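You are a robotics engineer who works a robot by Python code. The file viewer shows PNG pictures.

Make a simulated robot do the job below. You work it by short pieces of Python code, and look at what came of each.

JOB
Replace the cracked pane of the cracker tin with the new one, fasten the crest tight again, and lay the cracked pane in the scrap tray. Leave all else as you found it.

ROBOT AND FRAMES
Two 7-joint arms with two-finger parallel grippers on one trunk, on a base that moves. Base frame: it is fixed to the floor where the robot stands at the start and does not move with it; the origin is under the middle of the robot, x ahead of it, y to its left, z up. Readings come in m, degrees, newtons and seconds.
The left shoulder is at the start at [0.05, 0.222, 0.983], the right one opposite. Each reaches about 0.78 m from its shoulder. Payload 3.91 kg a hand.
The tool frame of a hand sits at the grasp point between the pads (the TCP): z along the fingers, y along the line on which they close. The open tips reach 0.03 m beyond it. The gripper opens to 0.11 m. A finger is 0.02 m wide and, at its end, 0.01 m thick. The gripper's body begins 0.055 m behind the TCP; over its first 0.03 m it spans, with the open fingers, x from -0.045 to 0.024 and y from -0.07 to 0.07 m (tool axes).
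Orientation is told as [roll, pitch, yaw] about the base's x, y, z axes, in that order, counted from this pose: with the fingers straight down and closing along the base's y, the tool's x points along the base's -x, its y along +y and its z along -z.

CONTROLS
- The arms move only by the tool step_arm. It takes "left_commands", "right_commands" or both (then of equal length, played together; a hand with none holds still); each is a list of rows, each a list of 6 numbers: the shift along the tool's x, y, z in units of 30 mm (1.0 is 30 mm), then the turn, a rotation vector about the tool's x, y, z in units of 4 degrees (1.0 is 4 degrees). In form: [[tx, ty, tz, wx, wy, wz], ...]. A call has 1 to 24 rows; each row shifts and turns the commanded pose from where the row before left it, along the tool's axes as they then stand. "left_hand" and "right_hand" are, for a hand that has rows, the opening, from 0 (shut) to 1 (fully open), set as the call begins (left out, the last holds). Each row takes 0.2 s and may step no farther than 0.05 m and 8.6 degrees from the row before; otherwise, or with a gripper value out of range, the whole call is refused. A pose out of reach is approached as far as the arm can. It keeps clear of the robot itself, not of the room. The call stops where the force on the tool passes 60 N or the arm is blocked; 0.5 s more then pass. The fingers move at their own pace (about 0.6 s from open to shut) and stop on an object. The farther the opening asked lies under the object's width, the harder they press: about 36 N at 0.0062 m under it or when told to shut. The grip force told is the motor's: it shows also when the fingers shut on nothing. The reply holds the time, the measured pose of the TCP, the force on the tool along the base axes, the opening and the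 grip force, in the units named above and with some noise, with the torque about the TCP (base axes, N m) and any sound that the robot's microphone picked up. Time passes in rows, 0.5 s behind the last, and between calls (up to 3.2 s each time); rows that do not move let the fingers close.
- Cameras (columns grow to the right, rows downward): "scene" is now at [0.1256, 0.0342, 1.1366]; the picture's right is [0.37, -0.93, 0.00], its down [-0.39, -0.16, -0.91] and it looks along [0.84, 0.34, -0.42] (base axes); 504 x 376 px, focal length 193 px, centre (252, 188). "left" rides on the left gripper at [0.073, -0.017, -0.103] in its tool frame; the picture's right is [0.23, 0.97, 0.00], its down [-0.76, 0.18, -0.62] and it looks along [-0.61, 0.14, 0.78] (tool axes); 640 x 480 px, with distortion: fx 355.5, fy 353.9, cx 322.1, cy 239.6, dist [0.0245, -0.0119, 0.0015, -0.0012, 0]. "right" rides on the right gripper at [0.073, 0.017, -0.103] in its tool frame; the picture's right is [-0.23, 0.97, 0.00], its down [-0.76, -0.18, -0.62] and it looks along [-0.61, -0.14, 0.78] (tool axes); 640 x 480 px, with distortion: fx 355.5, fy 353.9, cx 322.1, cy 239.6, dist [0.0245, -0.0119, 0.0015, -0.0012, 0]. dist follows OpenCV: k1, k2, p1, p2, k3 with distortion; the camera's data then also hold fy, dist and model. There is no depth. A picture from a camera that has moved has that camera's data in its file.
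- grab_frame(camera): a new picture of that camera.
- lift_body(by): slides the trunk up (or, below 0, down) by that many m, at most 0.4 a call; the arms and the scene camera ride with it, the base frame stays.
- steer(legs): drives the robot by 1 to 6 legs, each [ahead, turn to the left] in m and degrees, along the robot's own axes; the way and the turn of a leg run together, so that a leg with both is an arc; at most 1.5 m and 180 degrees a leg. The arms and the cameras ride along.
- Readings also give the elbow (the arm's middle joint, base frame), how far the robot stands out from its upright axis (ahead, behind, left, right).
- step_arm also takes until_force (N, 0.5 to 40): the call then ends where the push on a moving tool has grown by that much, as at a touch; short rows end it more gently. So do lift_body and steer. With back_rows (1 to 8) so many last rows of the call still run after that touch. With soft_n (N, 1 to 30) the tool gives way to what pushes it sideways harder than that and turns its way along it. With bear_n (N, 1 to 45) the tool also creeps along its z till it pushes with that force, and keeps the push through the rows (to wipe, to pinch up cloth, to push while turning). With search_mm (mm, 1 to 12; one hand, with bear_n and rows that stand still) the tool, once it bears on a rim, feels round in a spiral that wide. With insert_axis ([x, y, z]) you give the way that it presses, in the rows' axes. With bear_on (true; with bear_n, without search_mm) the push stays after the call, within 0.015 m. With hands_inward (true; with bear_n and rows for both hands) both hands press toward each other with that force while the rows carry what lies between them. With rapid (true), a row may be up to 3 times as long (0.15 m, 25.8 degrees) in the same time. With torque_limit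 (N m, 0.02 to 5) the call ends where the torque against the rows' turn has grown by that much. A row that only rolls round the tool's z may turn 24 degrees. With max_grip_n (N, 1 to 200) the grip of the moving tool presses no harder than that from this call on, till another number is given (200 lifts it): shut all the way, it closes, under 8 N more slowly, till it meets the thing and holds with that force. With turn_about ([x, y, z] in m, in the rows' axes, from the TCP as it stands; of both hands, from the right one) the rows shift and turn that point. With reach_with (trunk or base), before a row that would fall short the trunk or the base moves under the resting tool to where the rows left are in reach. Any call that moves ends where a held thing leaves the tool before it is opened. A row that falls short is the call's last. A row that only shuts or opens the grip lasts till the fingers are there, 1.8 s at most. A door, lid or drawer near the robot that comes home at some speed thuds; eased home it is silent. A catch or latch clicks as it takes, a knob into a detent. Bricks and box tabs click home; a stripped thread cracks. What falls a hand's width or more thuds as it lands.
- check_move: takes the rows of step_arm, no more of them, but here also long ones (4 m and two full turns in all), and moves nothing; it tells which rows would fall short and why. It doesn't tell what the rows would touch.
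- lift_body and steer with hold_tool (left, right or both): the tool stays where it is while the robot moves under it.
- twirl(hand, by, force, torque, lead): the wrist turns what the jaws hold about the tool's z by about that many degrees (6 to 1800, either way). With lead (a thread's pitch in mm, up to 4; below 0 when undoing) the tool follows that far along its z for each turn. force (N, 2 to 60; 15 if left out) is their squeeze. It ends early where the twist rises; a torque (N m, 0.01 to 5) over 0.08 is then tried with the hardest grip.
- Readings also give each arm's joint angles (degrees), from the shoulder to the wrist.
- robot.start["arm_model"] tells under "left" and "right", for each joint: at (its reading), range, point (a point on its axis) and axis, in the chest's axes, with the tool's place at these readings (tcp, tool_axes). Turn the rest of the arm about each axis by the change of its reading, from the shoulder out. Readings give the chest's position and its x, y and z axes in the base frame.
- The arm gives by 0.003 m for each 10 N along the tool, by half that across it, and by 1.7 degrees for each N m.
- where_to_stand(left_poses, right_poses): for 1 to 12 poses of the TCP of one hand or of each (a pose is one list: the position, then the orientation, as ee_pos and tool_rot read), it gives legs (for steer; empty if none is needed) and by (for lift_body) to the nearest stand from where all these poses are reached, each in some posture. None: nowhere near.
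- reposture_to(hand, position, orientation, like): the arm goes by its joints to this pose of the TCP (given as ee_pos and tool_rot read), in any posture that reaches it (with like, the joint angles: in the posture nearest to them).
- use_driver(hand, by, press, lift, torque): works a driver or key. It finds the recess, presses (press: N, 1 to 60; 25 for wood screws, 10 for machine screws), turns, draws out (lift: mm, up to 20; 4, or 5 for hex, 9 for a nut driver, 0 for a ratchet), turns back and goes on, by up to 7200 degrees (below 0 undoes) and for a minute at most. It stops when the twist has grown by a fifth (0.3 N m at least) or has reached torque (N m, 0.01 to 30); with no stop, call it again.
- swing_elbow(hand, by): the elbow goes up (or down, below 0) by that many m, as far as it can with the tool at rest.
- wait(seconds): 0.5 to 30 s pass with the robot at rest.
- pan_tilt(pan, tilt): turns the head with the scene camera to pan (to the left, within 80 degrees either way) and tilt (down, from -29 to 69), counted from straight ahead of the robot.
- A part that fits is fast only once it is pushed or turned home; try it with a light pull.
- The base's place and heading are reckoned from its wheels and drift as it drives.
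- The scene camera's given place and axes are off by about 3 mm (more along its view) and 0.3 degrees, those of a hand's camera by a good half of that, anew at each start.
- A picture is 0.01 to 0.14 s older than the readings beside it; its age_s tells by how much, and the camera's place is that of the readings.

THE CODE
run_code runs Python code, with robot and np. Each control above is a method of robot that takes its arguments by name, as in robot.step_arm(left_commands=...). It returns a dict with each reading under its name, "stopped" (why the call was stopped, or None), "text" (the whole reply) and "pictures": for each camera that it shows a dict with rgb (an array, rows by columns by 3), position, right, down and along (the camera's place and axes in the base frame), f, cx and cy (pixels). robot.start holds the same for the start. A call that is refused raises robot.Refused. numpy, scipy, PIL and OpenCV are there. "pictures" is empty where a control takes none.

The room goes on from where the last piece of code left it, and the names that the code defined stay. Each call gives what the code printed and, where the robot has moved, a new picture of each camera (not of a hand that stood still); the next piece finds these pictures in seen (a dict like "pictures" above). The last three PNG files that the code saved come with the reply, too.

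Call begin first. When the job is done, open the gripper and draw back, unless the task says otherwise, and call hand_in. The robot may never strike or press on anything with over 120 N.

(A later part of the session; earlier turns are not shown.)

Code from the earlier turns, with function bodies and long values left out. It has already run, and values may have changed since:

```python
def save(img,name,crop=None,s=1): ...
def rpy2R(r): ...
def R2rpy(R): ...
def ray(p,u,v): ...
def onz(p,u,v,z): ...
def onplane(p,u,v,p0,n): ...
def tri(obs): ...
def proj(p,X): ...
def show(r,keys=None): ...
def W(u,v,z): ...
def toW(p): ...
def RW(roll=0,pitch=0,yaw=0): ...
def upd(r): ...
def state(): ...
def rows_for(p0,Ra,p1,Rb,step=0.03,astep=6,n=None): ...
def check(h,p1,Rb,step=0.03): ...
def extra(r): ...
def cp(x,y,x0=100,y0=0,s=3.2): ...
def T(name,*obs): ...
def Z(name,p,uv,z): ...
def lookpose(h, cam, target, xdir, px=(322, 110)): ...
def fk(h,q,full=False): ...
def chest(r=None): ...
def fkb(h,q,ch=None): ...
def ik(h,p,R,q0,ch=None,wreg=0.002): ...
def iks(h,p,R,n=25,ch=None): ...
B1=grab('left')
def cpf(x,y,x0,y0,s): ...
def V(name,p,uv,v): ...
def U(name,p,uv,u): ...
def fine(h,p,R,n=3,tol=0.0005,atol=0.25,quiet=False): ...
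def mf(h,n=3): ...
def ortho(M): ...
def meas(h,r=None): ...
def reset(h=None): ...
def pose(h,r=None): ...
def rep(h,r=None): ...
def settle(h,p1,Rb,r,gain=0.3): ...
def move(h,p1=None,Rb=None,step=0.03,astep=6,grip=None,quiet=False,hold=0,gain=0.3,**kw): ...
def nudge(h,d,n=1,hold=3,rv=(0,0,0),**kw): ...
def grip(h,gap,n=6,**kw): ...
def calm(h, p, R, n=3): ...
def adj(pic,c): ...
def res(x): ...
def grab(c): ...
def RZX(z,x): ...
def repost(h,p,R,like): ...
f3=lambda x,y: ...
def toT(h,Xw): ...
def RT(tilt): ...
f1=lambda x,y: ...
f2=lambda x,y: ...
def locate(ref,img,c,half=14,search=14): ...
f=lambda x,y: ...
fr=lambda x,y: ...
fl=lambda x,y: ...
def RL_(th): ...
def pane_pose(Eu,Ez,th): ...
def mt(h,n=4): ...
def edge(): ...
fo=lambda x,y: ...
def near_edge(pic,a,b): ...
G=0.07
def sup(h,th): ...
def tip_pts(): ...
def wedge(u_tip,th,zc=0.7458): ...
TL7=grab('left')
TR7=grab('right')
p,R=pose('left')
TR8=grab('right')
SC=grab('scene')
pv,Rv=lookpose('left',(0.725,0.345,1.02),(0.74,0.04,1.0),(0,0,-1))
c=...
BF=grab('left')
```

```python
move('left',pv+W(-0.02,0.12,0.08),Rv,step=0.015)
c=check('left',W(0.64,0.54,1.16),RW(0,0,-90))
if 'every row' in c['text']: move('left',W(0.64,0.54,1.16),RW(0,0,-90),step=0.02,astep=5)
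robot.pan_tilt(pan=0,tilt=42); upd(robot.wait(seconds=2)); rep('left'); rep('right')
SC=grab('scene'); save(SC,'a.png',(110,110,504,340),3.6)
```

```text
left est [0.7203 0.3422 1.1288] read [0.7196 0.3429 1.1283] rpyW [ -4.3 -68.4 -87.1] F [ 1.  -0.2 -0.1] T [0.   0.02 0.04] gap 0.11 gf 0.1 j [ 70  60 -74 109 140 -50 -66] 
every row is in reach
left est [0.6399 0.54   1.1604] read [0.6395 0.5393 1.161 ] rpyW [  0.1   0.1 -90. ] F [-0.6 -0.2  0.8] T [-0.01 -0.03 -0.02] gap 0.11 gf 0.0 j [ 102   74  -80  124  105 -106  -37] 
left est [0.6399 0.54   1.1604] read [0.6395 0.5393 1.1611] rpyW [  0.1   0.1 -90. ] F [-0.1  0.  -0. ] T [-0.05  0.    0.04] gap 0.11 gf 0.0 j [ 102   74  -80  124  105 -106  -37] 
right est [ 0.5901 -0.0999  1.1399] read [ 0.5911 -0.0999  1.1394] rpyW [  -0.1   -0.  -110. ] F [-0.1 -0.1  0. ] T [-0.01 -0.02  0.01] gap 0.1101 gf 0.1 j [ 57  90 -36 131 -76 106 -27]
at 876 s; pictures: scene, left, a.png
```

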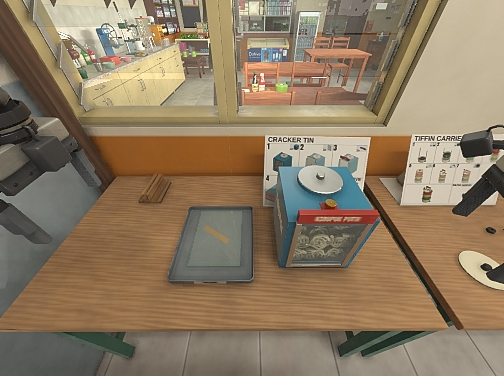

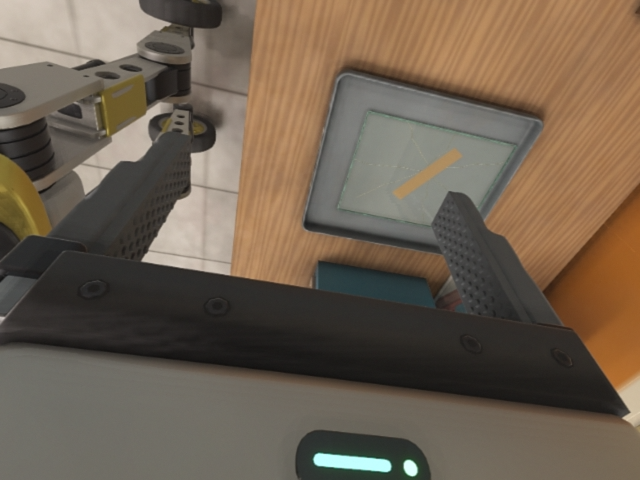

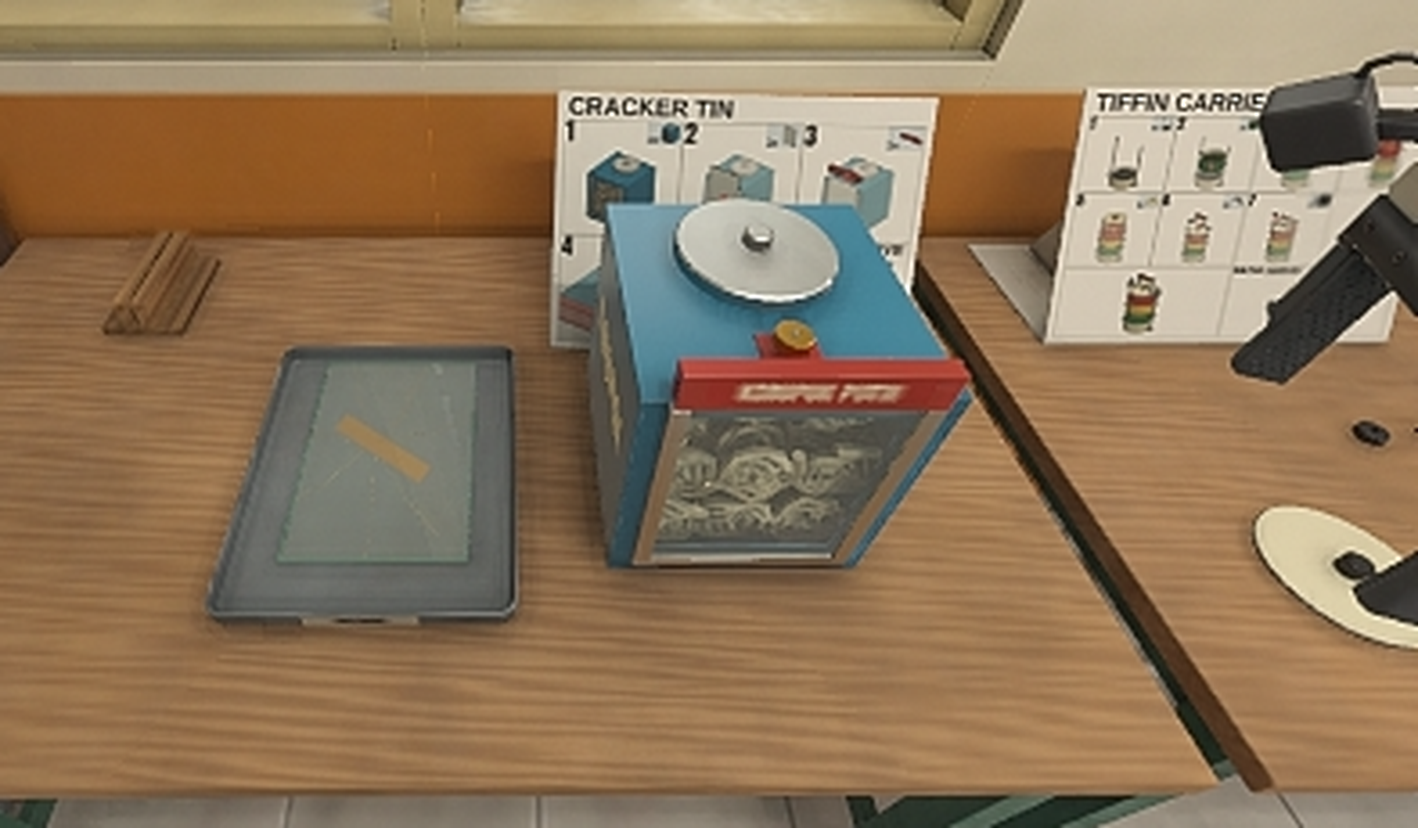

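Request:
hand_in()

```text
Handed in.
```

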